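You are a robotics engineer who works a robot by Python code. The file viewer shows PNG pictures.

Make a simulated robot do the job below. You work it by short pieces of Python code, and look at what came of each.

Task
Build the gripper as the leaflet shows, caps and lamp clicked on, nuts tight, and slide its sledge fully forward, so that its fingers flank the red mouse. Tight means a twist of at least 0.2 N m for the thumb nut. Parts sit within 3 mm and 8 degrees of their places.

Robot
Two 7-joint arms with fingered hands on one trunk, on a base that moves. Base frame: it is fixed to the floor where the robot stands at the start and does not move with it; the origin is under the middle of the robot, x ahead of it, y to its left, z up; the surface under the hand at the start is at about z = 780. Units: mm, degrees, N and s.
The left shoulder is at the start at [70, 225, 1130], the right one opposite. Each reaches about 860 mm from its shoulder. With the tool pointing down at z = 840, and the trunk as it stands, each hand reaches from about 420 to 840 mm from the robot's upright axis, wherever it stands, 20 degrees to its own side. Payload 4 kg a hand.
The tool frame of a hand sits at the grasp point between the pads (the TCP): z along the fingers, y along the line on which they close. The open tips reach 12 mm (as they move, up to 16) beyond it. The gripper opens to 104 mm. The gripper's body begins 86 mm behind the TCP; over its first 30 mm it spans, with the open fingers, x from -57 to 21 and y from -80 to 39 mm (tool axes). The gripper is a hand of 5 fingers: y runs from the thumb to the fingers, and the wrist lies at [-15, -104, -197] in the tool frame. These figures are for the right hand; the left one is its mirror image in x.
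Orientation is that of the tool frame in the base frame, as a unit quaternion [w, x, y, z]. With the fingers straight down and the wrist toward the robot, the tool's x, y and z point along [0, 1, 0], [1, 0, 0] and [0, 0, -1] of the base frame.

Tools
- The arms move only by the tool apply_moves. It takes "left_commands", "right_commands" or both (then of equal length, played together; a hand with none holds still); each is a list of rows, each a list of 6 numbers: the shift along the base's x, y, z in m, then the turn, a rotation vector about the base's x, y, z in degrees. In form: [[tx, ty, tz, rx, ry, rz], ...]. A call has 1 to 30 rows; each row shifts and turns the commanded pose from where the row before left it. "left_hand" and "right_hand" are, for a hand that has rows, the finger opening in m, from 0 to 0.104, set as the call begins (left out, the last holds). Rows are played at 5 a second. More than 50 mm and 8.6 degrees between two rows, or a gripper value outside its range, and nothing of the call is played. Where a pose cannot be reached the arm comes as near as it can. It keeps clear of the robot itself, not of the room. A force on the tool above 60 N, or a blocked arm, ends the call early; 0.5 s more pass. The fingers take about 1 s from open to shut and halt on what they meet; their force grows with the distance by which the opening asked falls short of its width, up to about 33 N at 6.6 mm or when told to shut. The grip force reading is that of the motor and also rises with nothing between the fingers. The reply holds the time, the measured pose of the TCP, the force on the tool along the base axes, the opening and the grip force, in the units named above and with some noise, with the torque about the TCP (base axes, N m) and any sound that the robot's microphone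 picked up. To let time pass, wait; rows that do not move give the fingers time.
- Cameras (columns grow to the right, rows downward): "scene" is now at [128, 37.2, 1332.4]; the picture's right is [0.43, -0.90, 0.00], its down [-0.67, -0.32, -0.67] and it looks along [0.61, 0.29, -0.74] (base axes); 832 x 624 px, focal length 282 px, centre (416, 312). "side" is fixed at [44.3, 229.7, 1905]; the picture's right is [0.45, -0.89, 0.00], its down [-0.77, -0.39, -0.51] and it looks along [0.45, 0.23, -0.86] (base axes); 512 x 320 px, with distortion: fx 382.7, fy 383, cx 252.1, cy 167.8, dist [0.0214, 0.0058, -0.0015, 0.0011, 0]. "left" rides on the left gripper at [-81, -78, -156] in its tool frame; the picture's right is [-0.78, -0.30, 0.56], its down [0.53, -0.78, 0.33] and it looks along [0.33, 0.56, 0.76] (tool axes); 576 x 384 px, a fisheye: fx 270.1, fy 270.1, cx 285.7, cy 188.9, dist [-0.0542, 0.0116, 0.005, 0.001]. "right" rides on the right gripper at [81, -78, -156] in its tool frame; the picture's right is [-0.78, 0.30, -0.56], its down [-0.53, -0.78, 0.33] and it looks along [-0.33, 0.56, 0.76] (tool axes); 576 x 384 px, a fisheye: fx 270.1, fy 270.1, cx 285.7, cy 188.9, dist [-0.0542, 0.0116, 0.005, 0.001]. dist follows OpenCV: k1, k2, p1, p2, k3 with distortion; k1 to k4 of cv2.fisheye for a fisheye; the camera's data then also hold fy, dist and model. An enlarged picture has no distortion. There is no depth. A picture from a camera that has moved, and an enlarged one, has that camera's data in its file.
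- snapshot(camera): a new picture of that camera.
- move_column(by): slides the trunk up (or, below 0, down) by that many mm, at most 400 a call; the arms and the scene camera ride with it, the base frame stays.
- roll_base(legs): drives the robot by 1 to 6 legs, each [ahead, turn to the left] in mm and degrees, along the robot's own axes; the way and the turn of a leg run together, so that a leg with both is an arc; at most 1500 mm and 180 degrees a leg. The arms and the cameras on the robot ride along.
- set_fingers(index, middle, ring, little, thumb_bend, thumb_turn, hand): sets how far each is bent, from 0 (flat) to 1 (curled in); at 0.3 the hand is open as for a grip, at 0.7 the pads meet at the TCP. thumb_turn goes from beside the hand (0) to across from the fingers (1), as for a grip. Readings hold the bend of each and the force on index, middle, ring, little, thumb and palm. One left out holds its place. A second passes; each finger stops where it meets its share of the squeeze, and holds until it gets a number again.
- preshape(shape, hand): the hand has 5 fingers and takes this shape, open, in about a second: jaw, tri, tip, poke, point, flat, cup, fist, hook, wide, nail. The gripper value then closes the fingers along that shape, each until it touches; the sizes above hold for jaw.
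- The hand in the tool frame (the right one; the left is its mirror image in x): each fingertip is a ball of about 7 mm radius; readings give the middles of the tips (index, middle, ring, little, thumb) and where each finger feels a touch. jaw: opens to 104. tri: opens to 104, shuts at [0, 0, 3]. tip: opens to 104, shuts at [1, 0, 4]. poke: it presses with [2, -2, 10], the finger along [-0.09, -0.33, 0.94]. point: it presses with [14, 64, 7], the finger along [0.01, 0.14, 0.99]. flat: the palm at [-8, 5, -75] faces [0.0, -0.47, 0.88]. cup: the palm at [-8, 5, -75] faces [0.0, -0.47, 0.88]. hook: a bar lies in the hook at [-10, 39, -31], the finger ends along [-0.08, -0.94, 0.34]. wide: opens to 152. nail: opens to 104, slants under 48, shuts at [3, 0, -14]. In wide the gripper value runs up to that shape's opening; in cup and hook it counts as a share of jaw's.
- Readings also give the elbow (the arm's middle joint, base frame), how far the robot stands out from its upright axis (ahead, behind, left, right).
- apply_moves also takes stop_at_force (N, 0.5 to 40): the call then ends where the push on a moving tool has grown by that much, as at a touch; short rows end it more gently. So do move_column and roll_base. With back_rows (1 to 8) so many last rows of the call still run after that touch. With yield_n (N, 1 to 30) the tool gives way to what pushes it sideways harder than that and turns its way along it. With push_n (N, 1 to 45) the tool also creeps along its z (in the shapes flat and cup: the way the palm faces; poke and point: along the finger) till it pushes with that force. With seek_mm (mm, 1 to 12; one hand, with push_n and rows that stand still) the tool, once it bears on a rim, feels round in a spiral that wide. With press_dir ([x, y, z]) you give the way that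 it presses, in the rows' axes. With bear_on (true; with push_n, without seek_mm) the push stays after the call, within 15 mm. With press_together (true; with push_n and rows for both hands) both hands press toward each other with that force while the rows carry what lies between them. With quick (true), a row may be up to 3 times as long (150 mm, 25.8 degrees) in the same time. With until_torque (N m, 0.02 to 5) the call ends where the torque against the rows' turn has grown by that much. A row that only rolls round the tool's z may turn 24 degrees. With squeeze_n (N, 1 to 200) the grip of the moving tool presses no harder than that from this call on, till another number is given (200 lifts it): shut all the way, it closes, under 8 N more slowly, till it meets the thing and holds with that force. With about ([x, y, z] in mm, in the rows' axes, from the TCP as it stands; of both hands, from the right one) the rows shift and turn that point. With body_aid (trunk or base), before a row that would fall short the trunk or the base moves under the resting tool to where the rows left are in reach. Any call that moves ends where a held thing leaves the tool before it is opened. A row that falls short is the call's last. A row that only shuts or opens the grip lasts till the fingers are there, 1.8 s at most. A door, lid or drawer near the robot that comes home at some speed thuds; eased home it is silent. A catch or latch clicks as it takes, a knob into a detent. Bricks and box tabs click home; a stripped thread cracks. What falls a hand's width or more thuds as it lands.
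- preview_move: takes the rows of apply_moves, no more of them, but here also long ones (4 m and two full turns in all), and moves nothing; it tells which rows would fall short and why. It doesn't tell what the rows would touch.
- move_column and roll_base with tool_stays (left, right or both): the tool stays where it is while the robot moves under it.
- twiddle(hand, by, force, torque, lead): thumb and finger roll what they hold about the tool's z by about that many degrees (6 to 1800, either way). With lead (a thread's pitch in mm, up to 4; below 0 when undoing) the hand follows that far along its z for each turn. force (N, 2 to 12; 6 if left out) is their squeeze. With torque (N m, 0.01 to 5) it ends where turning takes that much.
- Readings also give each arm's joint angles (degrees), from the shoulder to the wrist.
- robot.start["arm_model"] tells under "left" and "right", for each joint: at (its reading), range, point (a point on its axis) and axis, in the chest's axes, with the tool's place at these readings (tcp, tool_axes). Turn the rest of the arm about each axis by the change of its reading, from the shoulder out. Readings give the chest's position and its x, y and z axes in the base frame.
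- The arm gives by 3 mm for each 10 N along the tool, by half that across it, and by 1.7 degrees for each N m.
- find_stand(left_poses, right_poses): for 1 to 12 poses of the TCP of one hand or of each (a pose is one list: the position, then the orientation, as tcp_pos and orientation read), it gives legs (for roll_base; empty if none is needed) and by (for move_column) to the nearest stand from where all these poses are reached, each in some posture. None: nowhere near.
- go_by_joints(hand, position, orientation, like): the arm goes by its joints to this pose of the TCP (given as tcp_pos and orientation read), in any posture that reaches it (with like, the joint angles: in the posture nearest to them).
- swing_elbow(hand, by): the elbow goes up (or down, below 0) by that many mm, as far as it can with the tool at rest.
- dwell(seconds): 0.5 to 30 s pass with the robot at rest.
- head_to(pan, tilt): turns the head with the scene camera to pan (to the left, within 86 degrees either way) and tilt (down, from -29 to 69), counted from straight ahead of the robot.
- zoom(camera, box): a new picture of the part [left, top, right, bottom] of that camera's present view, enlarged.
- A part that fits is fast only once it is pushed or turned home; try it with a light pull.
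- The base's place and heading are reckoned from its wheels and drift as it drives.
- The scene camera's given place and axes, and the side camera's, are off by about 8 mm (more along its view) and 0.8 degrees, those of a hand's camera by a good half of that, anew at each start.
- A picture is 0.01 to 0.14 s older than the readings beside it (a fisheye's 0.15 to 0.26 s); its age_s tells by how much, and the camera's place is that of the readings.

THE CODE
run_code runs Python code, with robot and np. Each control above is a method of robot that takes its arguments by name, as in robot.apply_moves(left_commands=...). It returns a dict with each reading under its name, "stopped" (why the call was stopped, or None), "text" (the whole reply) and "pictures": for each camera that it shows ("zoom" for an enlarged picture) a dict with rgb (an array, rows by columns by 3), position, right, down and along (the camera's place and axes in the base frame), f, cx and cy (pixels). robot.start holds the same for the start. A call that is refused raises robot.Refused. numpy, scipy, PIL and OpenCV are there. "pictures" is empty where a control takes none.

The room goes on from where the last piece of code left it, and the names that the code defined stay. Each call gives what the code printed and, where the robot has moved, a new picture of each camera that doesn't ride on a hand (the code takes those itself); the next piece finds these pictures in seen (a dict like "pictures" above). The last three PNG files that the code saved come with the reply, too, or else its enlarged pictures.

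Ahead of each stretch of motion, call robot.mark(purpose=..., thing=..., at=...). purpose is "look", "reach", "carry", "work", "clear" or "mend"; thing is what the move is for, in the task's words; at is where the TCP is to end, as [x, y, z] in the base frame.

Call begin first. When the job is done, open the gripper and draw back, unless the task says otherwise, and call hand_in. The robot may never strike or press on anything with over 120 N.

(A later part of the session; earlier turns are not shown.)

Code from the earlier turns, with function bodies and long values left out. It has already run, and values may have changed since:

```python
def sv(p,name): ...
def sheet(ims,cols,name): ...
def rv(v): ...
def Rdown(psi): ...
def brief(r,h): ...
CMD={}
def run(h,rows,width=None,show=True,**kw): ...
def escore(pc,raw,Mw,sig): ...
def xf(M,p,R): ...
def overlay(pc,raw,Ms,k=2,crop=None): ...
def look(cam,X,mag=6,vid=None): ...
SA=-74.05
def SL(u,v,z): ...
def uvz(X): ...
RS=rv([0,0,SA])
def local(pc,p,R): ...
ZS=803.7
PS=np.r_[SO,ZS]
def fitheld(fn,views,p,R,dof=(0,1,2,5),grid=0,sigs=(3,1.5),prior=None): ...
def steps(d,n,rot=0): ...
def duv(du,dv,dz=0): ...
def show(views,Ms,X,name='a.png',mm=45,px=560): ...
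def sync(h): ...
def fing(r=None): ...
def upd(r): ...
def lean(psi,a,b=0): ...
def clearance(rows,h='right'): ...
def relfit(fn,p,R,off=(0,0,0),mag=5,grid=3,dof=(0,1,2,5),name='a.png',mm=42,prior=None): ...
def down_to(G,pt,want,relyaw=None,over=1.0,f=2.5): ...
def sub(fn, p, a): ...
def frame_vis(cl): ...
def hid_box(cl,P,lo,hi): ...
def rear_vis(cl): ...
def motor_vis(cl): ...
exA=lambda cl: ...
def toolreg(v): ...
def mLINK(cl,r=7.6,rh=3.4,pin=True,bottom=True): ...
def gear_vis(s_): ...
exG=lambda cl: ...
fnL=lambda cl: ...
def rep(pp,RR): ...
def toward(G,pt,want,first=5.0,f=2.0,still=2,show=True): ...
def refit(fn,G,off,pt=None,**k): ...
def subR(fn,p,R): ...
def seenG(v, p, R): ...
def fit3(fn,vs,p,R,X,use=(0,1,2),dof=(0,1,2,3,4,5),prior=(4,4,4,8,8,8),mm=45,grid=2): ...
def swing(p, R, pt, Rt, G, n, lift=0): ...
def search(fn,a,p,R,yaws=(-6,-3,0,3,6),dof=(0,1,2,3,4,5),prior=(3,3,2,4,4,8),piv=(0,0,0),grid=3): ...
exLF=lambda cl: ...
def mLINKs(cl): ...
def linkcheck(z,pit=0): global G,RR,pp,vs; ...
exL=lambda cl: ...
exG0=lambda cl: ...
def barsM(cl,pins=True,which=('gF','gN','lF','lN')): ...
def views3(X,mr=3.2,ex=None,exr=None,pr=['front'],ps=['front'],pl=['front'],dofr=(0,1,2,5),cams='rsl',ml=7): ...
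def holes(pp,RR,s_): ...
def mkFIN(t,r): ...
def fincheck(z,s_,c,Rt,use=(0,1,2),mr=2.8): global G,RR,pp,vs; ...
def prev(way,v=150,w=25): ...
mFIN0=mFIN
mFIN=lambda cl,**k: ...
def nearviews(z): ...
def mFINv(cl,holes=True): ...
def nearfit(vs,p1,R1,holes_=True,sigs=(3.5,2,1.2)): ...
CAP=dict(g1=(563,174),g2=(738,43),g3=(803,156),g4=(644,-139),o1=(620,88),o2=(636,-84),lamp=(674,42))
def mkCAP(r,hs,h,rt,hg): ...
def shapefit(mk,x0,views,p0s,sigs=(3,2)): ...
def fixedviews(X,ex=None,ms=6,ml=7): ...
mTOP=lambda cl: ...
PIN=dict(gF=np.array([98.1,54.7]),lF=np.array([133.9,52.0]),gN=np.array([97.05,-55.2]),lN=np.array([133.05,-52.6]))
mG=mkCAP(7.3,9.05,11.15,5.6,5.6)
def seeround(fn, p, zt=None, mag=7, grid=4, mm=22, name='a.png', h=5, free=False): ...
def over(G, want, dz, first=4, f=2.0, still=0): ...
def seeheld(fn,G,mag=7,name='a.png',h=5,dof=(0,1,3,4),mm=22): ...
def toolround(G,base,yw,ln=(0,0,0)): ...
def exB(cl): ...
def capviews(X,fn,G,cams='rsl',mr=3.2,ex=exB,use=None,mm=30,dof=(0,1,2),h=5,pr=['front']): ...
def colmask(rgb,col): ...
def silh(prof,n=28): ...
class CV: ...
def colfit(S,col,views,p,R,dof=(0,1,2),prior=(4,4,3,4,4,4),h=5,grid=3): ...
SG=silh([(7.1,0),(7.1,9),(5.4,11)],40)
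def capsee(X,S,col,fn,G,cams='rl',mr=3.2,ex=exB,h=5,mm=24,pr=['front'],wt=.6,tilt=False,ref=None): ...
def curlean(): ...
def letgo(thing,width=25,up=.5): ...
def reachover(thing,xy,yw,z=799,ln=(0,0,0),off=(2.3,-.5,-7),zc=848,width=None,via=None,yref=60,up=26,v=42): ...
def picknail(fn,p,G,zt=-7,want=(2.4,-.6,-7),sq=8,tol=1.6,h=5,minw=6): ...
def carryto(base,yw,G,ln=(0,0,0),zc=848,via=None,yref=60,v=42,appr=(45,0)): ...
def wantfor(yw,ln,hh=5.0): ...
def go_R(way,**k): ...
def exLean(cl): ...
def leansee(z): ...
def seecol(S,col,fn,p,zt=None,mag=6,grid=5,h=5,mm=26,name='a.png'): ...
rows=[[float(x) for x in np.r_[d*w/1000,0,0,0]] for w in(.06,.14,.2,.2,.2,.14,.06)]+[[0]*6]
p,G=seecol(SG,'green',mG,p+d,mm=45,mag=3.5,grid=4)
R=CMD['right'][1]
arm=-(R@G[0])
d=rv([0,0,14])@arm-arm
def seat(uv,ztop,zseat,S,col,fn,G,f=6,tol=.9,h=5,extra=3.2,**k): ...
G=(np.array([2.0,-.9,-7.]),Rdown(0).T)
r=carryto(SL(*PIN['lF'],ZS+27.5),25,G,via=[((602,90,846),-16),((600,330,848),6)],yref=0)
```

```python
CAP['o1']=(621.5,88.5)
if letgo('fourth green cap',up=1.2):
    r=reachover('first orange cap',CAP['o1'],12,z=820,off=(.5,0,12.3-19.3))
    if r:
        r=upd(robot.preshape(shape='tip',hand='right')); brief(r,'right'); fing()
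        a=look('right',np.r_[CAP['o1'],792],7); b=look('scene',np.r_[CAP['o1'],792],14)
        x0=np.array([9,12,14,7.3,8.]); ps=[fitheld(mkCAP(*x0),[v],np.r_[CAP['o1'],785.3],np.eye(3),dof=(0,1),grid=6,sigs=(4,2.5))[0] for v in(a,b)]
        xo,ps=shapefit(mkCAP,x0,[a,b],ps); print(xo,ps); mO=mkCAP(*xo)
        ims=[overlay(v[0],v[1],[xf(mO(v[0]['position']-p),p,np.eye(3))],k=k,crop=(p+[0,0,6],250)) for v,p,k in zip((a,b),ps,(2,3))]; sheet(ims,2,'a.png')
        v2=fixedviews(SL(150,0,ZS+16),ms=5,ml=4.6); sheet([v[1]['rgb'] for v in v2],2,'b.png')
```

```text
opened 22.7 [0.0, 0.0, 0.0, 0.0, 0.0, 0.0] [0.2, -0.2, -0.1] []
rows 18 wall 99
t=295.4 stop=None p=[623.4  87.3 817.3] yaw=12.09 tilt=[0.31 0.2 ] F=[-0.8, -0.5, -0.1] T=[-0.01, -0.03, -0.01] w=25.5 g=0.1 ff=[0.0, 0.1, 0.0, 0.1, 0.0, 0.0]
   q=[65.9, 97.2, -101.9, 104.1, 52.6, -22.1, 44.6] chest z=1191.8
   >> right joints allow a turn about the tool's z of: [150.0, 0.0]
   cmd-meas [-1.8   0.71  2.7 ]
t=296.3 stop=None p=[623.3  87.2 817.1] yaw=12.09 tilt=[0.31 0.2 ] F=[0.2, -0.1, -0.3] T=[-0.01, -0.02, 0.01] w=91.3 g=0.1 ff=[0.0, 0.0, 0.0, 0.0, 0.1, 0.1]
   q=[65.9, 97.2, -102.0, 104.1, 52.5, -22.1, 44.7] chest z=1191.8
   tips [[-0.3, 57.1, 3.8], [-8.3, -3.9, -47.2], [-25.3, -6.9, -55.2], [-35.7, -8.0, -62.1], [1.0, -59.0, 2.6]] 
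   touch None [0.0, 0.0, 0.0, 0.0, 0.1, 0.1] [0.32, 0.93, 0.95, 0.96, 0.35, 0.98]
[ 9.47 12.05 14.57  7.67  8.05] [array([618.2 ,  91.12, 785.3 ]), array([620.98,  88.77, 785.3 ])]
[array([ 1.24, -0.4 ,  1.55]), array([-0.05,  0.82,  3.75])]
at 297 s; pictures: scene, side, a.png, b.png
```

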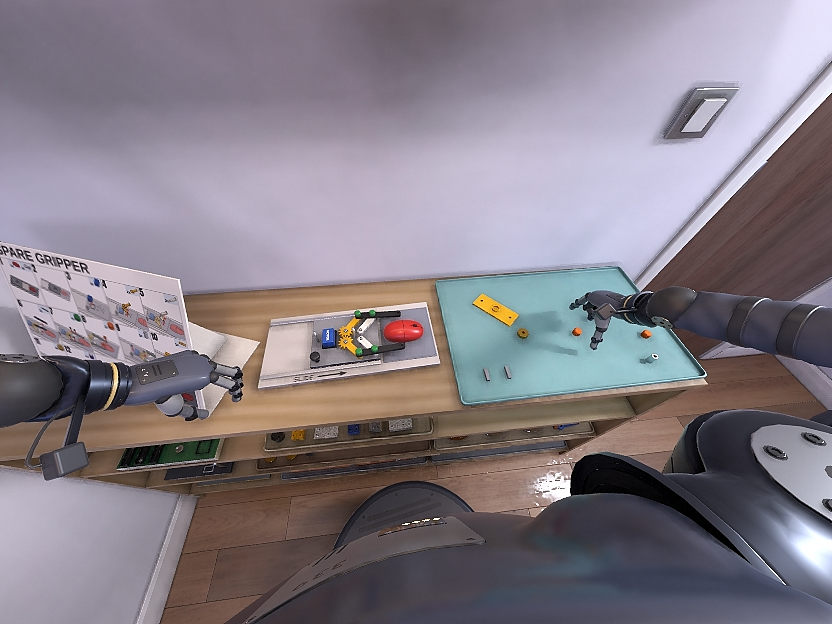

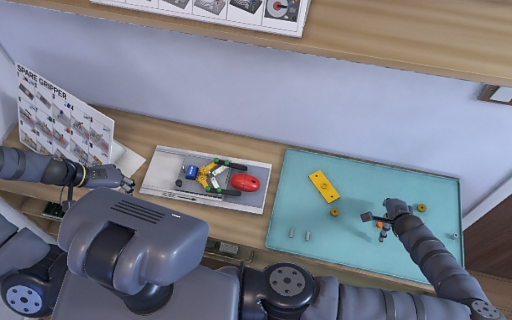

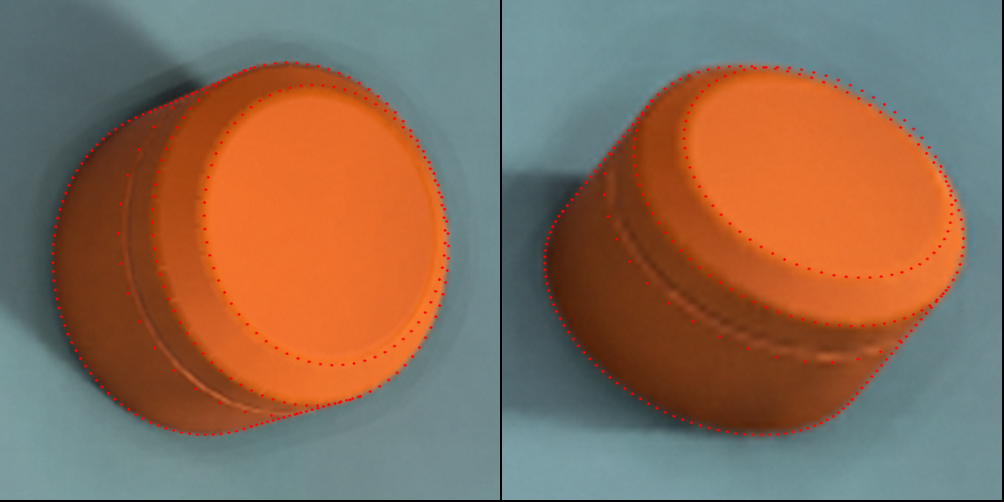

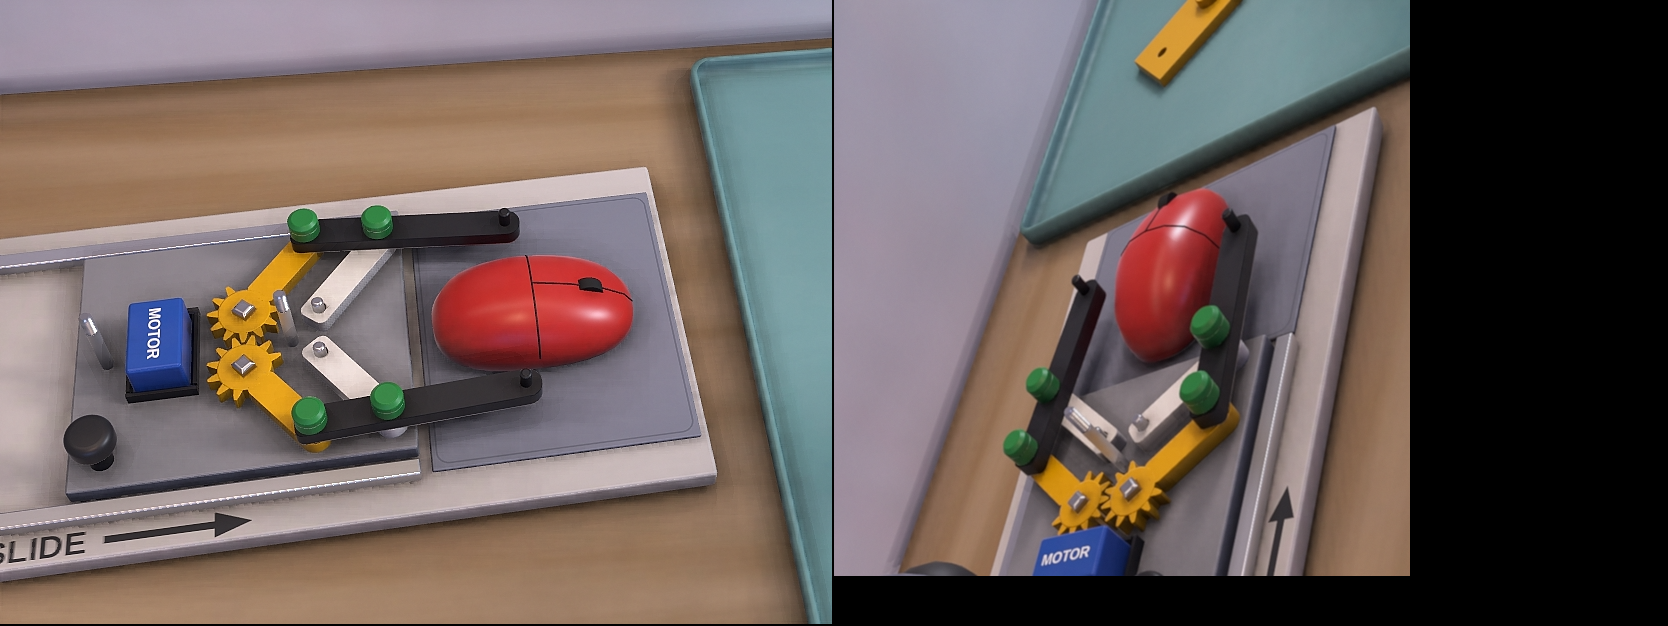

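```python
mO=mkCAP(9.35,12.05,14.3,7.6,8.6); SO_=silh([(9.15,0),(9.15,12),(7.4,14.1)],44)
def mFINtip(cl,pin=True):
    M=mFIN0(cl,holes=False,pin=pin,hp=9.0); return M[M[:,0]>46]
def fingerposes(v2,pin=True):
    out={}; Ms=[[] for v in v2]
    for s_ in 'FN':
        d=PIN['l'+s_]-PIN['g'+s_]; a=np.degrees(np.arctan2(d[1],d[0])); p=SL(*PIN['g'+s_],ZS+15.9); R=rv([0,0,SA+a])
        c=[]
        for da in np.arange(-2.5,2.6,.5):
            for dp in np.arange(-1,4.1,.5):
                R1=rv([0,0,da])@R@rv([0,dp,0]); p1=p+(R-R1)@[40,0,0]; c.append((sum(escore(v[0],v[1],xf(mFINtip(local(v[0],p1,R1),pin),p1,R1),1.5) for v in v2),p1,R1))
        _,p,R=max(c,key=lambda t:t[0])
        p,R,M=fitheld(lambda cl: mFINtip(cl,pin),v2,p,R,dof=(0,1,2,3,4,5),sigs=(1.5,1.0),prior=(1,1,.5,2,2,2)); print(s_,end=' '); rep(p,R); print('   tip pin base',uvz(p+R@[100,0,0])-[0,0,ZS]); out[s_]=(p,R)
        for i in range(len(v2)): Ms[i].append(M[i])
    return out,[np.vstack(m) for m in Ms]
v2=fixedviews(SL(150,0,ZS+16),ms=6,ml=5.5)
FP,Ms=fingerposes(v2)
for k in PIN:
    q,Q,c=colfit(SG,'green',v2,SL(*PIN[k],ZS+16),np.eye(3),grid=1.5); print(k,uvz(q)-[0,0,ZS],c)
show(v2,Ms,SL(175,0,ZS+16),mm=66,px=950,name='b.png')
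```

```text
[array([ 1.18, -0.48,  1.55]), array([0.11, 0.72, 3.75])]
F uvz [98.34 55.11 15.89] ang -4.49 tilt [-0.69  0.55]
   tip pin base [198.03  47.28  14.94]
N uvz [ 97.34 -53.82  16.35] ang 3.28 tilt [0.6  0.76]
   tip pin base [197.17 -48.09  15.03]
gF [97.94 54.66 16.35] [2.18, 0.68]
lF [134.26  51.41  16.25] [2.95, 0.7]
gN [ 97.79 -54.95  16.11] [2.01, 1.12]
lN [133.14 -52.33  16.09] [3.46, 1.07]
at 297 s; pictures: b.png
```

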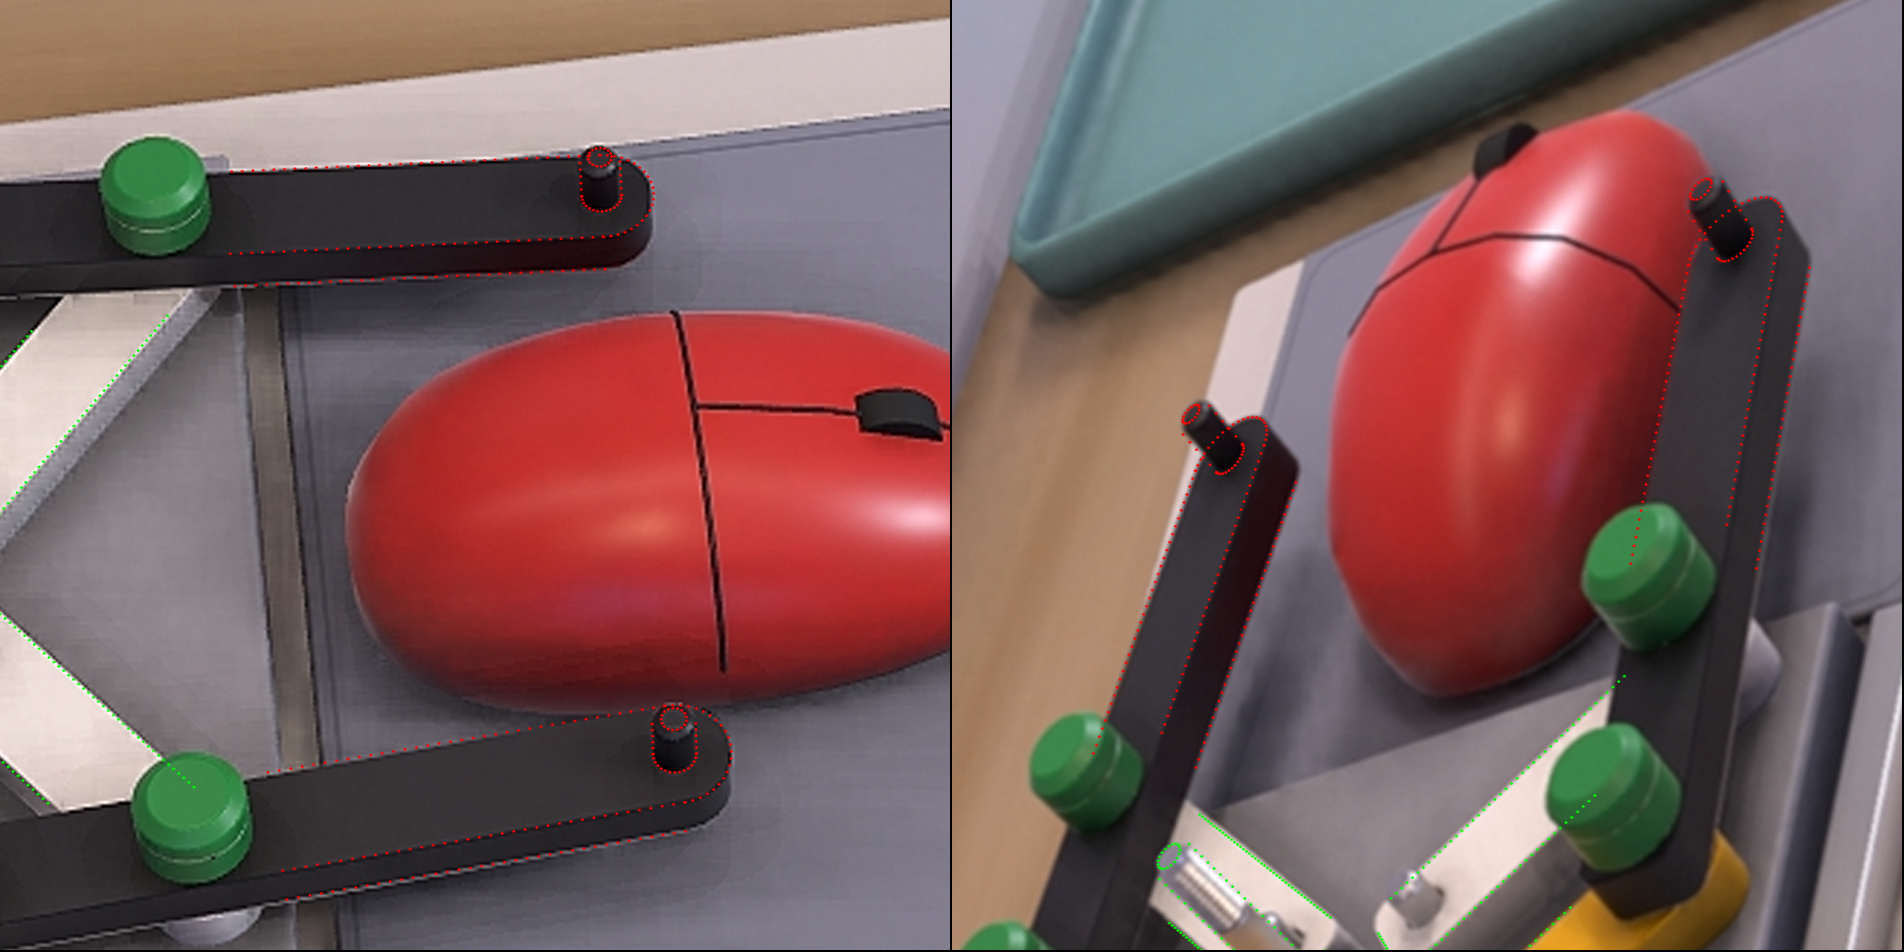

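```python
def picktip(S,col,fn,p,G,width,want=(.6,-.6,12.9),sq=10,tol=1.3,h=7,minw=8,see=None):
    see=see or (lambda p,zt=None: seecol(S,col,fn,p,zt=zt,h=h,grid=3))
    R=CMD['right'][1]; d=R@(G[0]-np.array(want,float)); print('shift',d)
    rows=steps([d[0],d[1],d[2]*.35],2)+steps([0,0,d[2]*.65],max(2,int(np.ceil(-d[2]*.65/5))))+[[0]*6]
    r=run('right',rows,width=width,stop_at_force=2); fing()
    p,G=see(p); e=G[0]-np.array(want)
    if abs(e[0])>4 or abs(e[1])>4 or e[2]>4: print('off centre',e); return None
    e[2]=max(0,e[2]-.7) if not r['stopped'] else 0
    pre=steps(R@(e*[.75,.6,1]),1) if abs(e[0])>tol*.6 or abs(e[1])>1.5 or e[2]>.8 else []
    r=run('right',pre+[[0]*6]*4,width=0,squeeze_n=sq); fing()
    return (np.array([want[0],want[1],G[0][2]-e[2]]),G[1]) if r['right_gripper_width']>minw else None
p,G=seecol(SO_,'orange',mO,ps[0],h=7,name='b.png')
G=picktip(SO_,'orange',mO,p,G,30)
TIP=dict(F=np.array([198.0,47.3]),N=np.array([197.2,-48.1]))
if G:
    robot.mark(purpose='carry',thing='first orange cap',at=[float(x) for x in SL(*TIP['F'],ZS+28)])
    r=run('right',steps([0,0,16],2)+[[0]*6]); fing(); G1=seeheld(mO,G,h=7,mm=26)
```

```text
base in tool [ 3.75 -3.13 31.32] world [618.43  91.03 784.79] [0.83]
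shift [ -3.13   2.56 -18.42]
t=298.2 stop=None p=[621.5  90.6 799.7] yaw=12.09 tilt=[0.31 0.2 ] F=[-0.4, -0.6, 0.6] T=[0.02, -0.02, -0.01] w=32.2 g=0.1 ff=[0.0, 0.1, 0.0, 0.0, 0.1, 0.0]
   q=[65.4, 95.4, -104.5, 103.0, 46.0, -20.2, 51.4] chest z=1191.8
   >> right joints allow a turn about the tool's z of: [150.0, 0.0]
   cmd-meas [-3.03 -0.03  1.88]
   tips [[0.3, 21.0, 4.0], [-8.3, -3.9, -47.2], [-24.3, -6.9, -56.3], [-36.7, -8.2, -60.7], [0.3, -23.0, 2.6]] 
   touch None [0.0, 0.1, 0.0, 0.0, 0.1, 0.0] [0.59, 0.93, 0.95, 0.96, 0.57, 1.0]
base in tool [ 0.51 -0.73 15.06] world [619.84  90.89 784.93] [1.27]
t=299.7 stop=None p=[621.7  89.5 799. ] yaw=12.09 tilt=[0.31 0.2 ] F=[-0.5, -0.1, 0.6] T=[0.01, 0.01, 0.02] w=12.6 g=9.9 ff=[9.5, 0.1, 0.0, 0.0, 9.6, 0.0]
   q=[65.4, 95.3, -104.6, 102.9, 45.7, -20.1, 51.8] chest z=1191.7
   >> right joints allow a turn about the tool's z of: [150.0, 0.0]
   cmd-meas [-3.29  0.99  1.11]
   tips [[0.6, 11.8, 3.9], [-8.3, -4.0, -52.2], [-24.6, -6.7, -60.0], [-35.9, -7.2, -66.2], [-0.3, -16.2, 2.7]] 
   touch [[1.0, 7.8, 3.8], None, None, None, [1.1, -11.1, 3.2]] [9.5, 0.1, 0.0, 0.0, 9.6, 0.0] [0.65, 0.96, 0.98, 0.99, 0.64, 1.0]
t=300.6 stop=None p=[619.7  90.6 815.2] yaw=12.02 tilt=[0.31 0.2 ] F=[0.3, 0.0, 0.0] T=[0.01, -0.02, 0.0] w=12.5 g=10.0 ff=[10.0, 0.0, 0.1, 0.0, 10.0, 0.0]
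   q=[65.4, 97.2, -102.1, 104.8, 50.2, -22.1, 47.1] chest z=1191.7
   >> right joints allow a turn about the tool's z of: [150.0, 0.0]
   cmd-meas [-1.29 -0.11  0.91]
   tips [[1.0, 13.0, 3.8], [-7.8, -3.1, -58.2], [-25.1, -5.5, -64.4], [-37.3, -7.0, -69.7], [-0.3, -16.2, 2.7]] 
   touch [[1.0, 7.6, 4.2], None, None, None, [0.7, -9.8, 2.9]] [10.0, 0.0, 0.1, 0.0, 10.0, 0.0] [0.65, 1.0, 1.0, 1.0, 0.64, 1.0]
base in tool [ 1.42 -0.79 13.61] axis [ 0.02 -0.02  1.  ] score 1.28
at 301 s; pictures: scene, side, b.png, a.png
```

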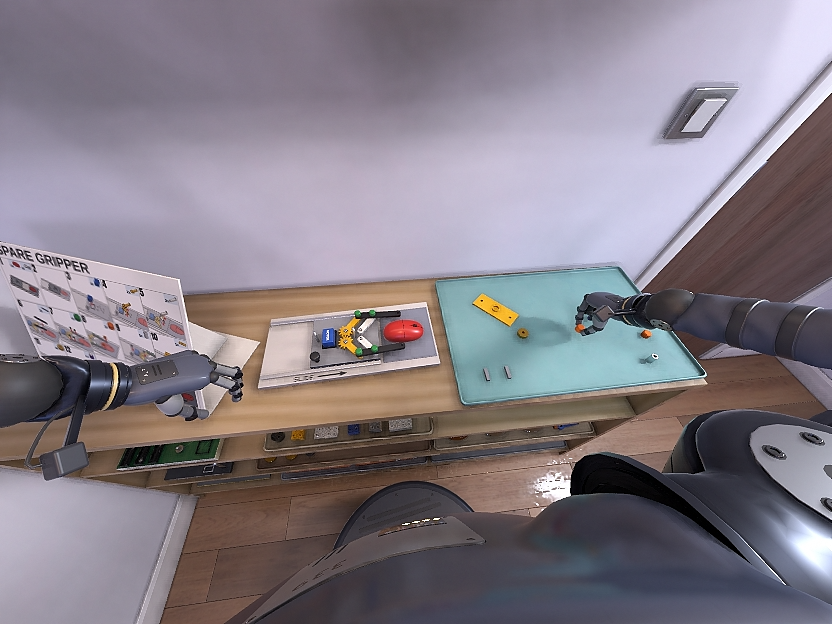

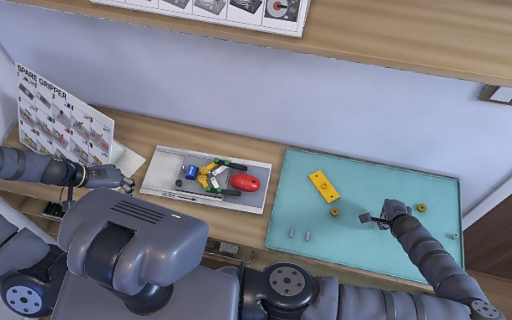

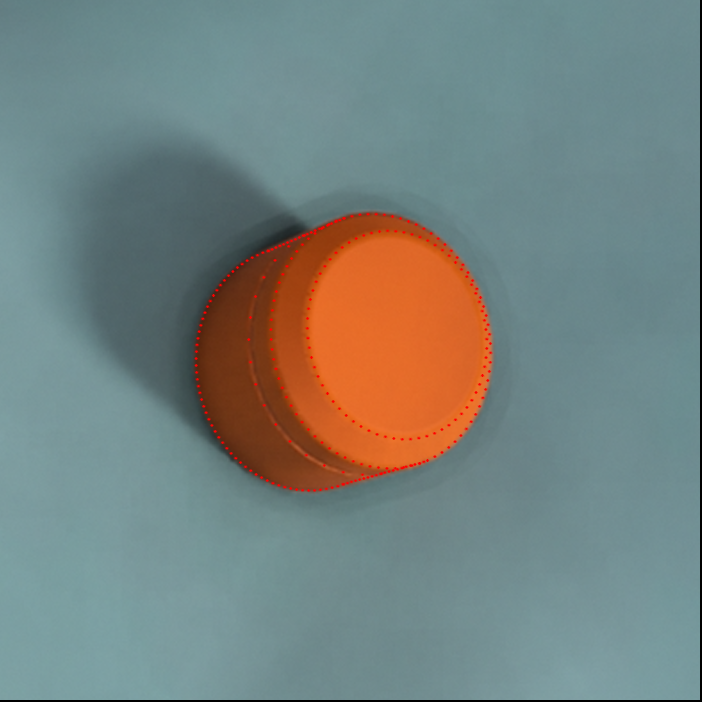

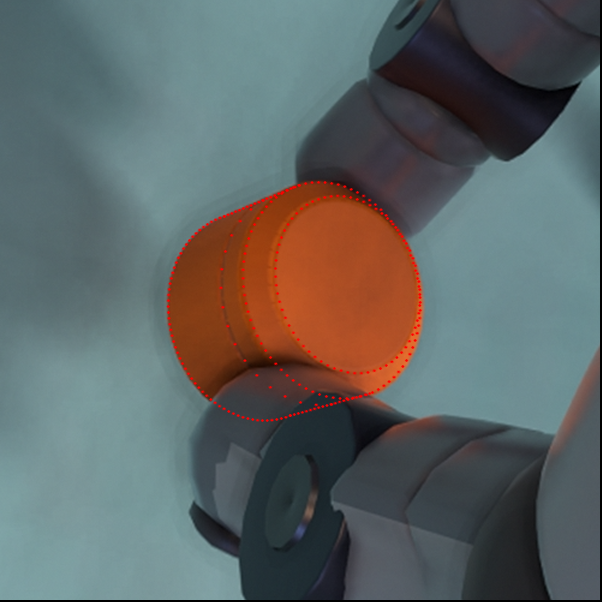

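```python
PIN.update(gF=np.array([98.0,54.7]),lF=np.array([134.1,51.6]),gN=np.array([97.7,-54.8]),lN=np.array([133.2,-52.3]))
G=(np.array([1.2,-1.1,13.6]),Rdown(0).T)
def exT(s_):
    def f(cl):
        o=[exB(cl)]
        for k in('l'+s_,): o.append(sub(mG,(*PIN[k],16.1),0)(cl))
        M=subR(lambda c: (lambda m: m[(m[:,0]>46)&(m[:,0]<86)])(mFIN0(c,holes=False,pin=False)),*FP[s_])(cl); o+=[M,M]
        return np.vstack(o)
    return f
r=carryto(SL(*TIP['F'],ZS+29.5),12,G,zc=868,yref=0)
if r:
    c,Q,vs=capsee(SL(*TIP['F'],ZS+30),SO_,'orange',mO,G,h=7,ex=exT('F'),mr=2.6,wt=.62,mm=40); print('error',c[:2]-TIP['F'])
    sheet([overlay(v[0],v[1],[v[2]],k=1.5) for v in vs],2,'b.png')
```

```text
rows 16 wall 105
t=303.8 stop=None p=[600.2 548.9 846.5] yaw=12.09 tilt=[0.22 0.27] F=[-0.6, 0.2, 0.3] T=[-0.03, 0.03, -0.01] w=11.7 g=10.5 ff=[9.5, 0.0, 0.0, 0.0, 9.7, 0.0]
   q=[75.1, 32.1, -97.7, 102.7, 36.1, -76.2, 92.5] chest z=1192.1
   >> right joints allow a turn about the tool's z of: [110.0, -60.0]
   cmd-meas [-1.96 -1.26  0.3 ]
   tips [[0.5, 11.6, 4.3], [-7.2, -2.3, -59.6], [-25.0, -3.7, -65.8], [-36.8, -5.0, -70.9], [-0.3, -16.2, 2.7]] 
   touch [[0.9, 8.5, 3.8], None, None, None, [0.7, -10.8, 4.3]] [9.5, 0.0, 0.0, 0.0, 9.7, 0.0] [0.65, 1.0, 1.0, 1.0, 0.64, 1.0]
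reg [(array([-1.02,  2.62,  1.31]), 0.06), (array([-0.39,  1.41,  3.75]), 0.0)]
pred [197.21  49.93  27.26] hand view [196.31  50.17  27.26] [2.53]
all [195.89  49.66  28.1 ] [2.13, 2.36]
free [196.16  49.82  28.32] axis(uv) [-0.06 -0.04  1.  ] [2.39, 1.34]
error [-2.11  2.36]
at 304 s; pictures: scene, side, a.png, b.png
```

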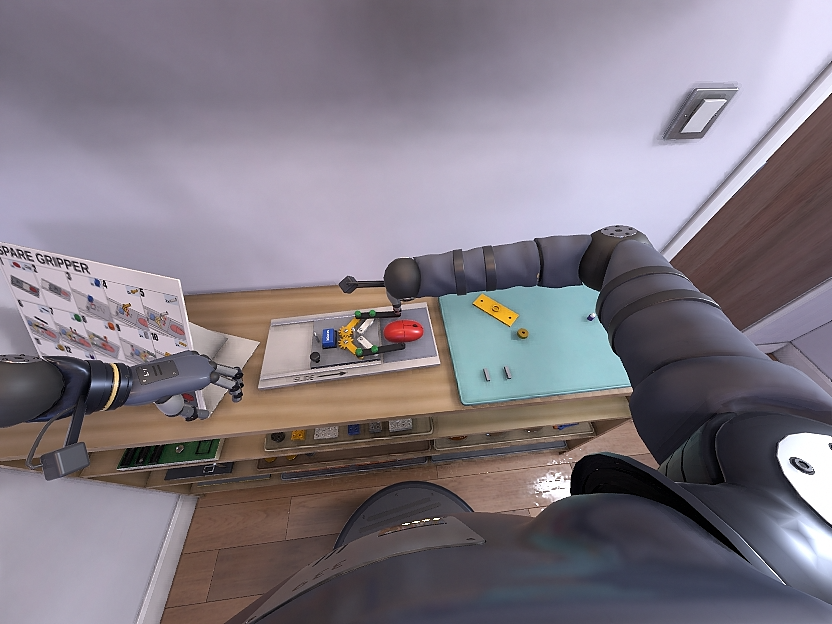

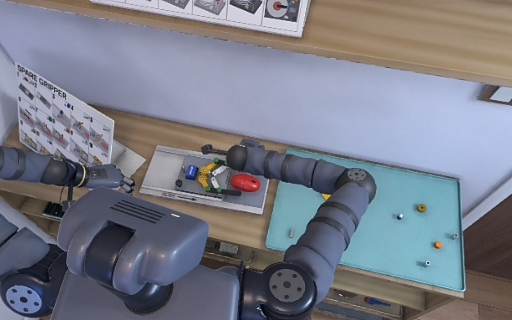

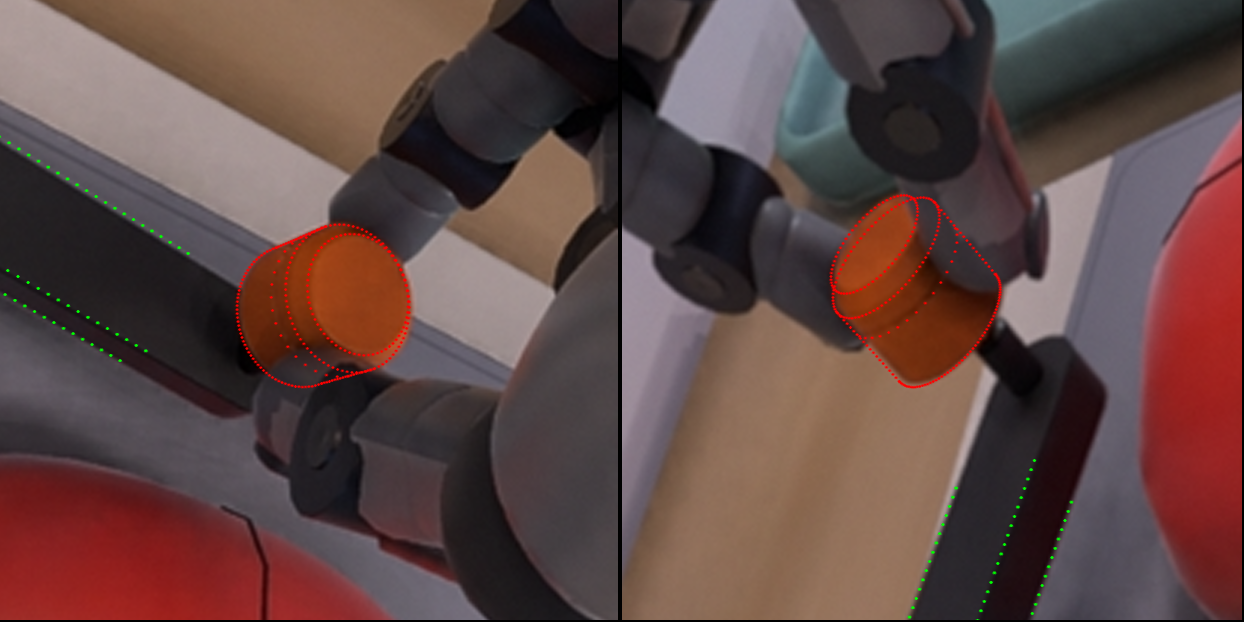

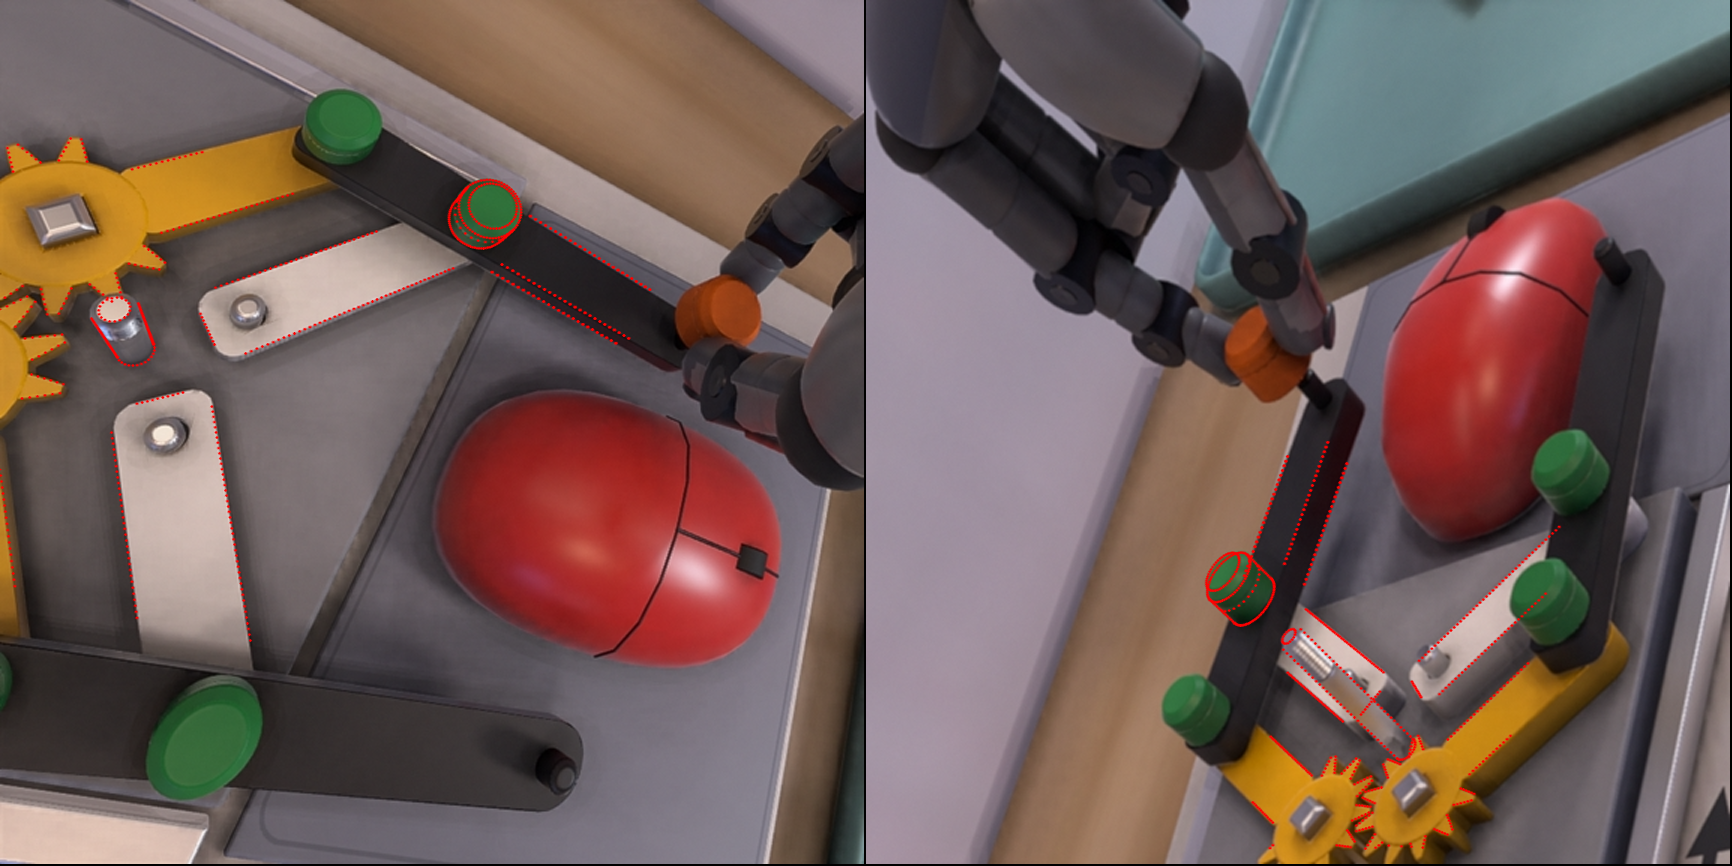

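```python
SO_=silh([(9.4,0),(9.4,12.1),(7.6,14.3)],44)
res=seat(TIP['F'],24,15,SO_,'orange',mO,G,f=5,h=7,extra=2.5,ex=exT('F'),mr=2.6,wt=.62,mm=40)
sheet([look('left',SL(150,45,ZS+16),6)[1]['rgb'],look('scene',SL(150,45,ZS+16),6)[1]['rgb']],2,'b.png')
```

```text
reg [(array([-1.03,  2.62,  1.3 ]), 0.05), (array([-0.31,  1.39,  3.75]), 0.0)]
pred [197.21  49.96  27.27] hand view [196.29  50.03  27.27] [1.2]
all [196.03  49.63  27.88] [1.08, 1.38]
free [196.46  49.72  27.93] axis(uv) [-0.07 -0.02  1.  ] [1.13, 0.86]
error [-1.97  2.33] gap 3.9
reg [(array([-0.82,  1.23,  1.  ]), 0.1), (array([-0.21,  1.  ,  3.75]), 0.0)]
pred [199.62  47.99  25.93] hand view [198.66  48.14  25.93] [1.03]
all [198.59  47.91  26.16] [1.01, 1.44]
free [198.9   47.99  26.32] axis(uv) [-0.06 -0.02  1.  ] [1.07, 0.93]
error [0.59 0.61] gap 2.2
t=306.4 stop=None p=[599.7 545.5 830.5] yaw=12.09 tilt=[0.31 0.2 ] F=[-0.1, -0.4, 1.2] T=[0.02, 0.02, -0.04] w=11.7 g=10.3 ff=[9.8, 0.1, 0.0, 0.0, 9.9, 0.0]
   q=[73.3, 32.5, -98.3, 102.2, 34.2, -75.0, 93.0] chest z=1192.1
   >> right joints allow a turn about the tool's z of: [110.0, -60.0]
   >> heard: pop
   cmd-meas [-3.2   0.31  0.96]
   tips [[0.5, 11.6, 4.3], [-7.2, -2.3, -59.6], [-25.0, -3.7, -65.8], [-36.8, -5.0, -70.9], [-0.3, -16.2, 2.7]] 
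   touch [[1.2, 8.5, 4.1], None, None, None, [1.0, -9.9, 3.2]] [9.8, 0.1, 0.0, 0.0, 9.9, 0.0] [0.65, 1.0, 1.0, 1.0, 0.64, 1.0]
reg [(array([0.34, 1.35, 0.39]), 0.08), (array([0.  , 0.7 , 3.75]), 0.0)]
pred [200.65  46.86  13.02] hand view [199.56  47.33  13.02] [0.97]
all [200.03  47.82  12.02] [1.27, 1.03]
free [199.83  48.43  12.15] axis(uv) [ 0.02 -0.09  1.  ] [1.1, 0.89]
at 308 s; pictures: scene, side, a.png, b.png
```

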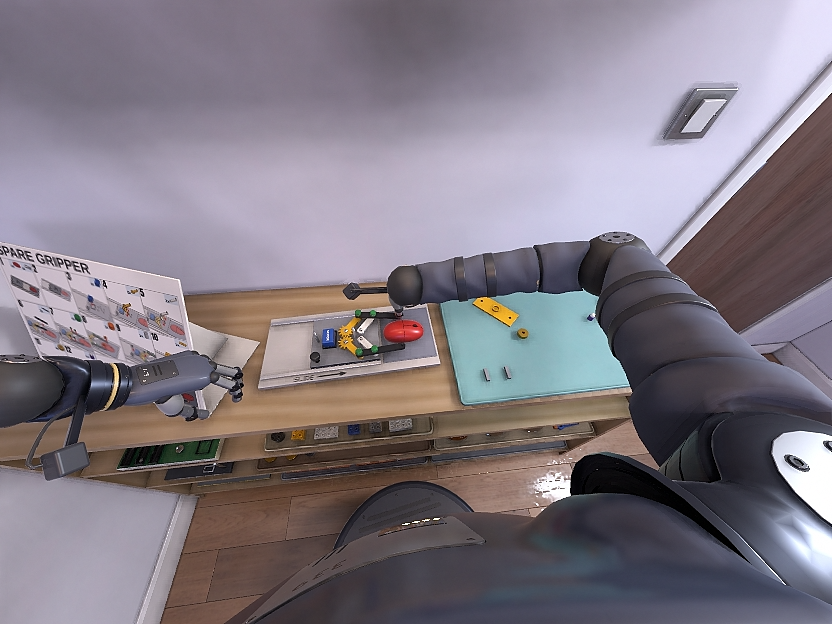

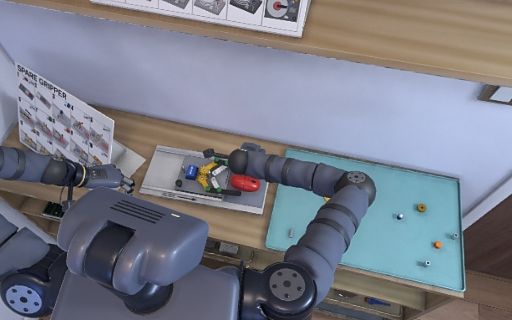

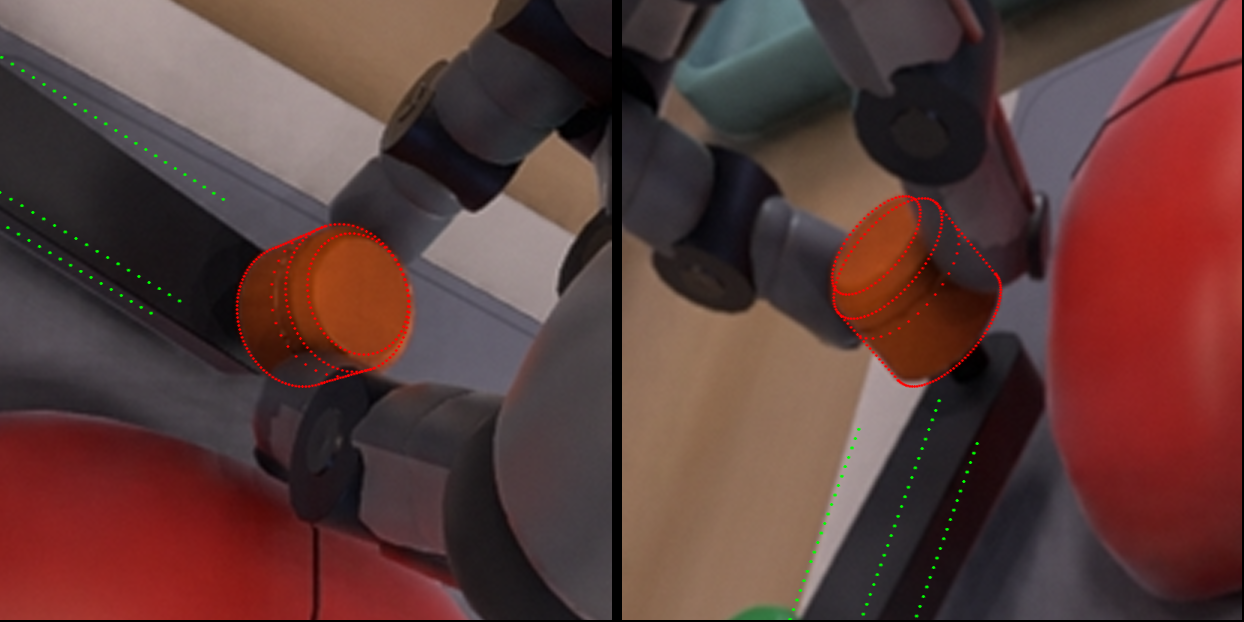

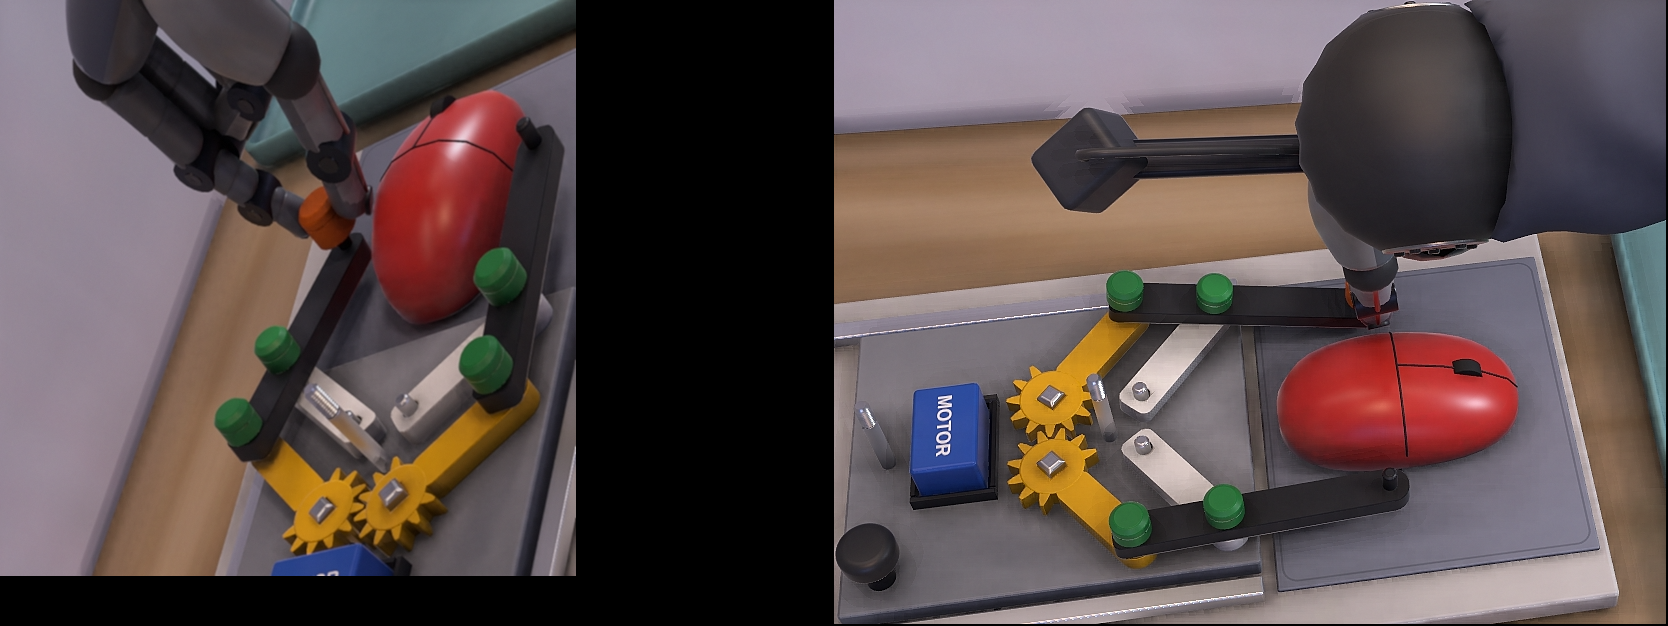

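```python
def exN(cl):
    M=barsM(cl,False,('gN','lN')); M=M[np.abs(M[:,1])<41]; return np.vstack([M,motor_vis(cl)])
def state(keys=('gF','lF'),s_='F',name='a.png',pit=np.arange(-1,12,1.),orange=None):
    X=SL(135,35 if s_=='F' else -35,ZS+16); v2=fixedviews(X,ex=exN if s_=='F' else None,ms=6,ml=6); Ms=[[],[]]
    for k in keys:
        c0=min((colfit(SG,'green',v2,SL(*PIN[k],ZS+z),np.eye(3),dof=(0,1,2,3,4),prior=(4,4,8,6,6,6),grid=1.5) for z in(16,20)),key=lambda t:sum(t[2])); q,Q,c=c0
        print(k,uvz(q)-[0,0,ZS],'axis',RS.T@Q[:,2],c)
        for i in(0,1): Ms[i].append(xf(mG(local(v2[i][0],q,Q)),q,Q))
    p,R=FP[s_]; fn=lambda cl: (lambda m: m[(m[:,0]<88)&((m[:,2]<-1)|(np.abs(m[:,0]-18)<9)|(m[:,0]>46))])(mFIN0(cl,holes=False,pin=False)); c=[]
    for dp in pit:
        R1=R@rv([0,dp,0]); p1=p+(R-R1)@[43,0,-8]; c.append((sum(escore(v[0],v[1],xf(fn(local(v[0],p1,R1)),p1,R1),2) for v in v2),p1,R1))
    _,p,R=max(c,key=lambda t:t[0]); p,R,M=fitheld(fn,v2,p,R,dof=(0,1,2,3,4,5),sigs=(2,1.1),prior=(.7,2,2,3,3,3)); rep(p,R); print('   tip pin base',uvz(p+R@[100,0,0])-[0,0,ZS])
    for i in(0,1): Ms[i]+=[M[i],xf(barsM(local(v2[i][0],PS,RS),False,('g'+s_,'l'+s_)),PS,RS)]
    if orange is not None:
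        q,Q,c=colfit(SO_,'orange',v2,p+R@[100,0,orange],R,dof=(0,1,2,3,4),prior=(3,3,6,4,4,4),grid=1.5,h=7); print('orange on bar',R.T@(q-p),uvz(q)-[0,0,ZS],c)
        for i in(0,1): Ms[i].append(xf(mO(local(v2[i][0],q,Q)),q,Q))
    show(v2,[np.vstack(m) for m in Ms],SL(140,45 if s_=='F' else -45,ZS+16),mm=75,px=950,name=name); return p,R,v2
pF,RF,v2=state()
sv(look('right',SL(105,45,ZS+16),4)[1],'b.png')
```

```text
[array([ 1.24, -0.2 ,  1.55]), array([-0.09,  0.9 ,  3.75])]
gF [98.83 52.62 22.77] axis [ 0.13 -0.08  0.99] [2.08, 0.27]
lF [135.23  50.49  16.98] axis [ 0.1  -0.07  0.99] [2.74, 0.32]
uvz [102.3   52.74  22.12] ang -2.45 tilt [3.33 9.65]
   tip pin base [200.8   48.52   5.35]
at 308 s; pictures: a.png, b.png
```

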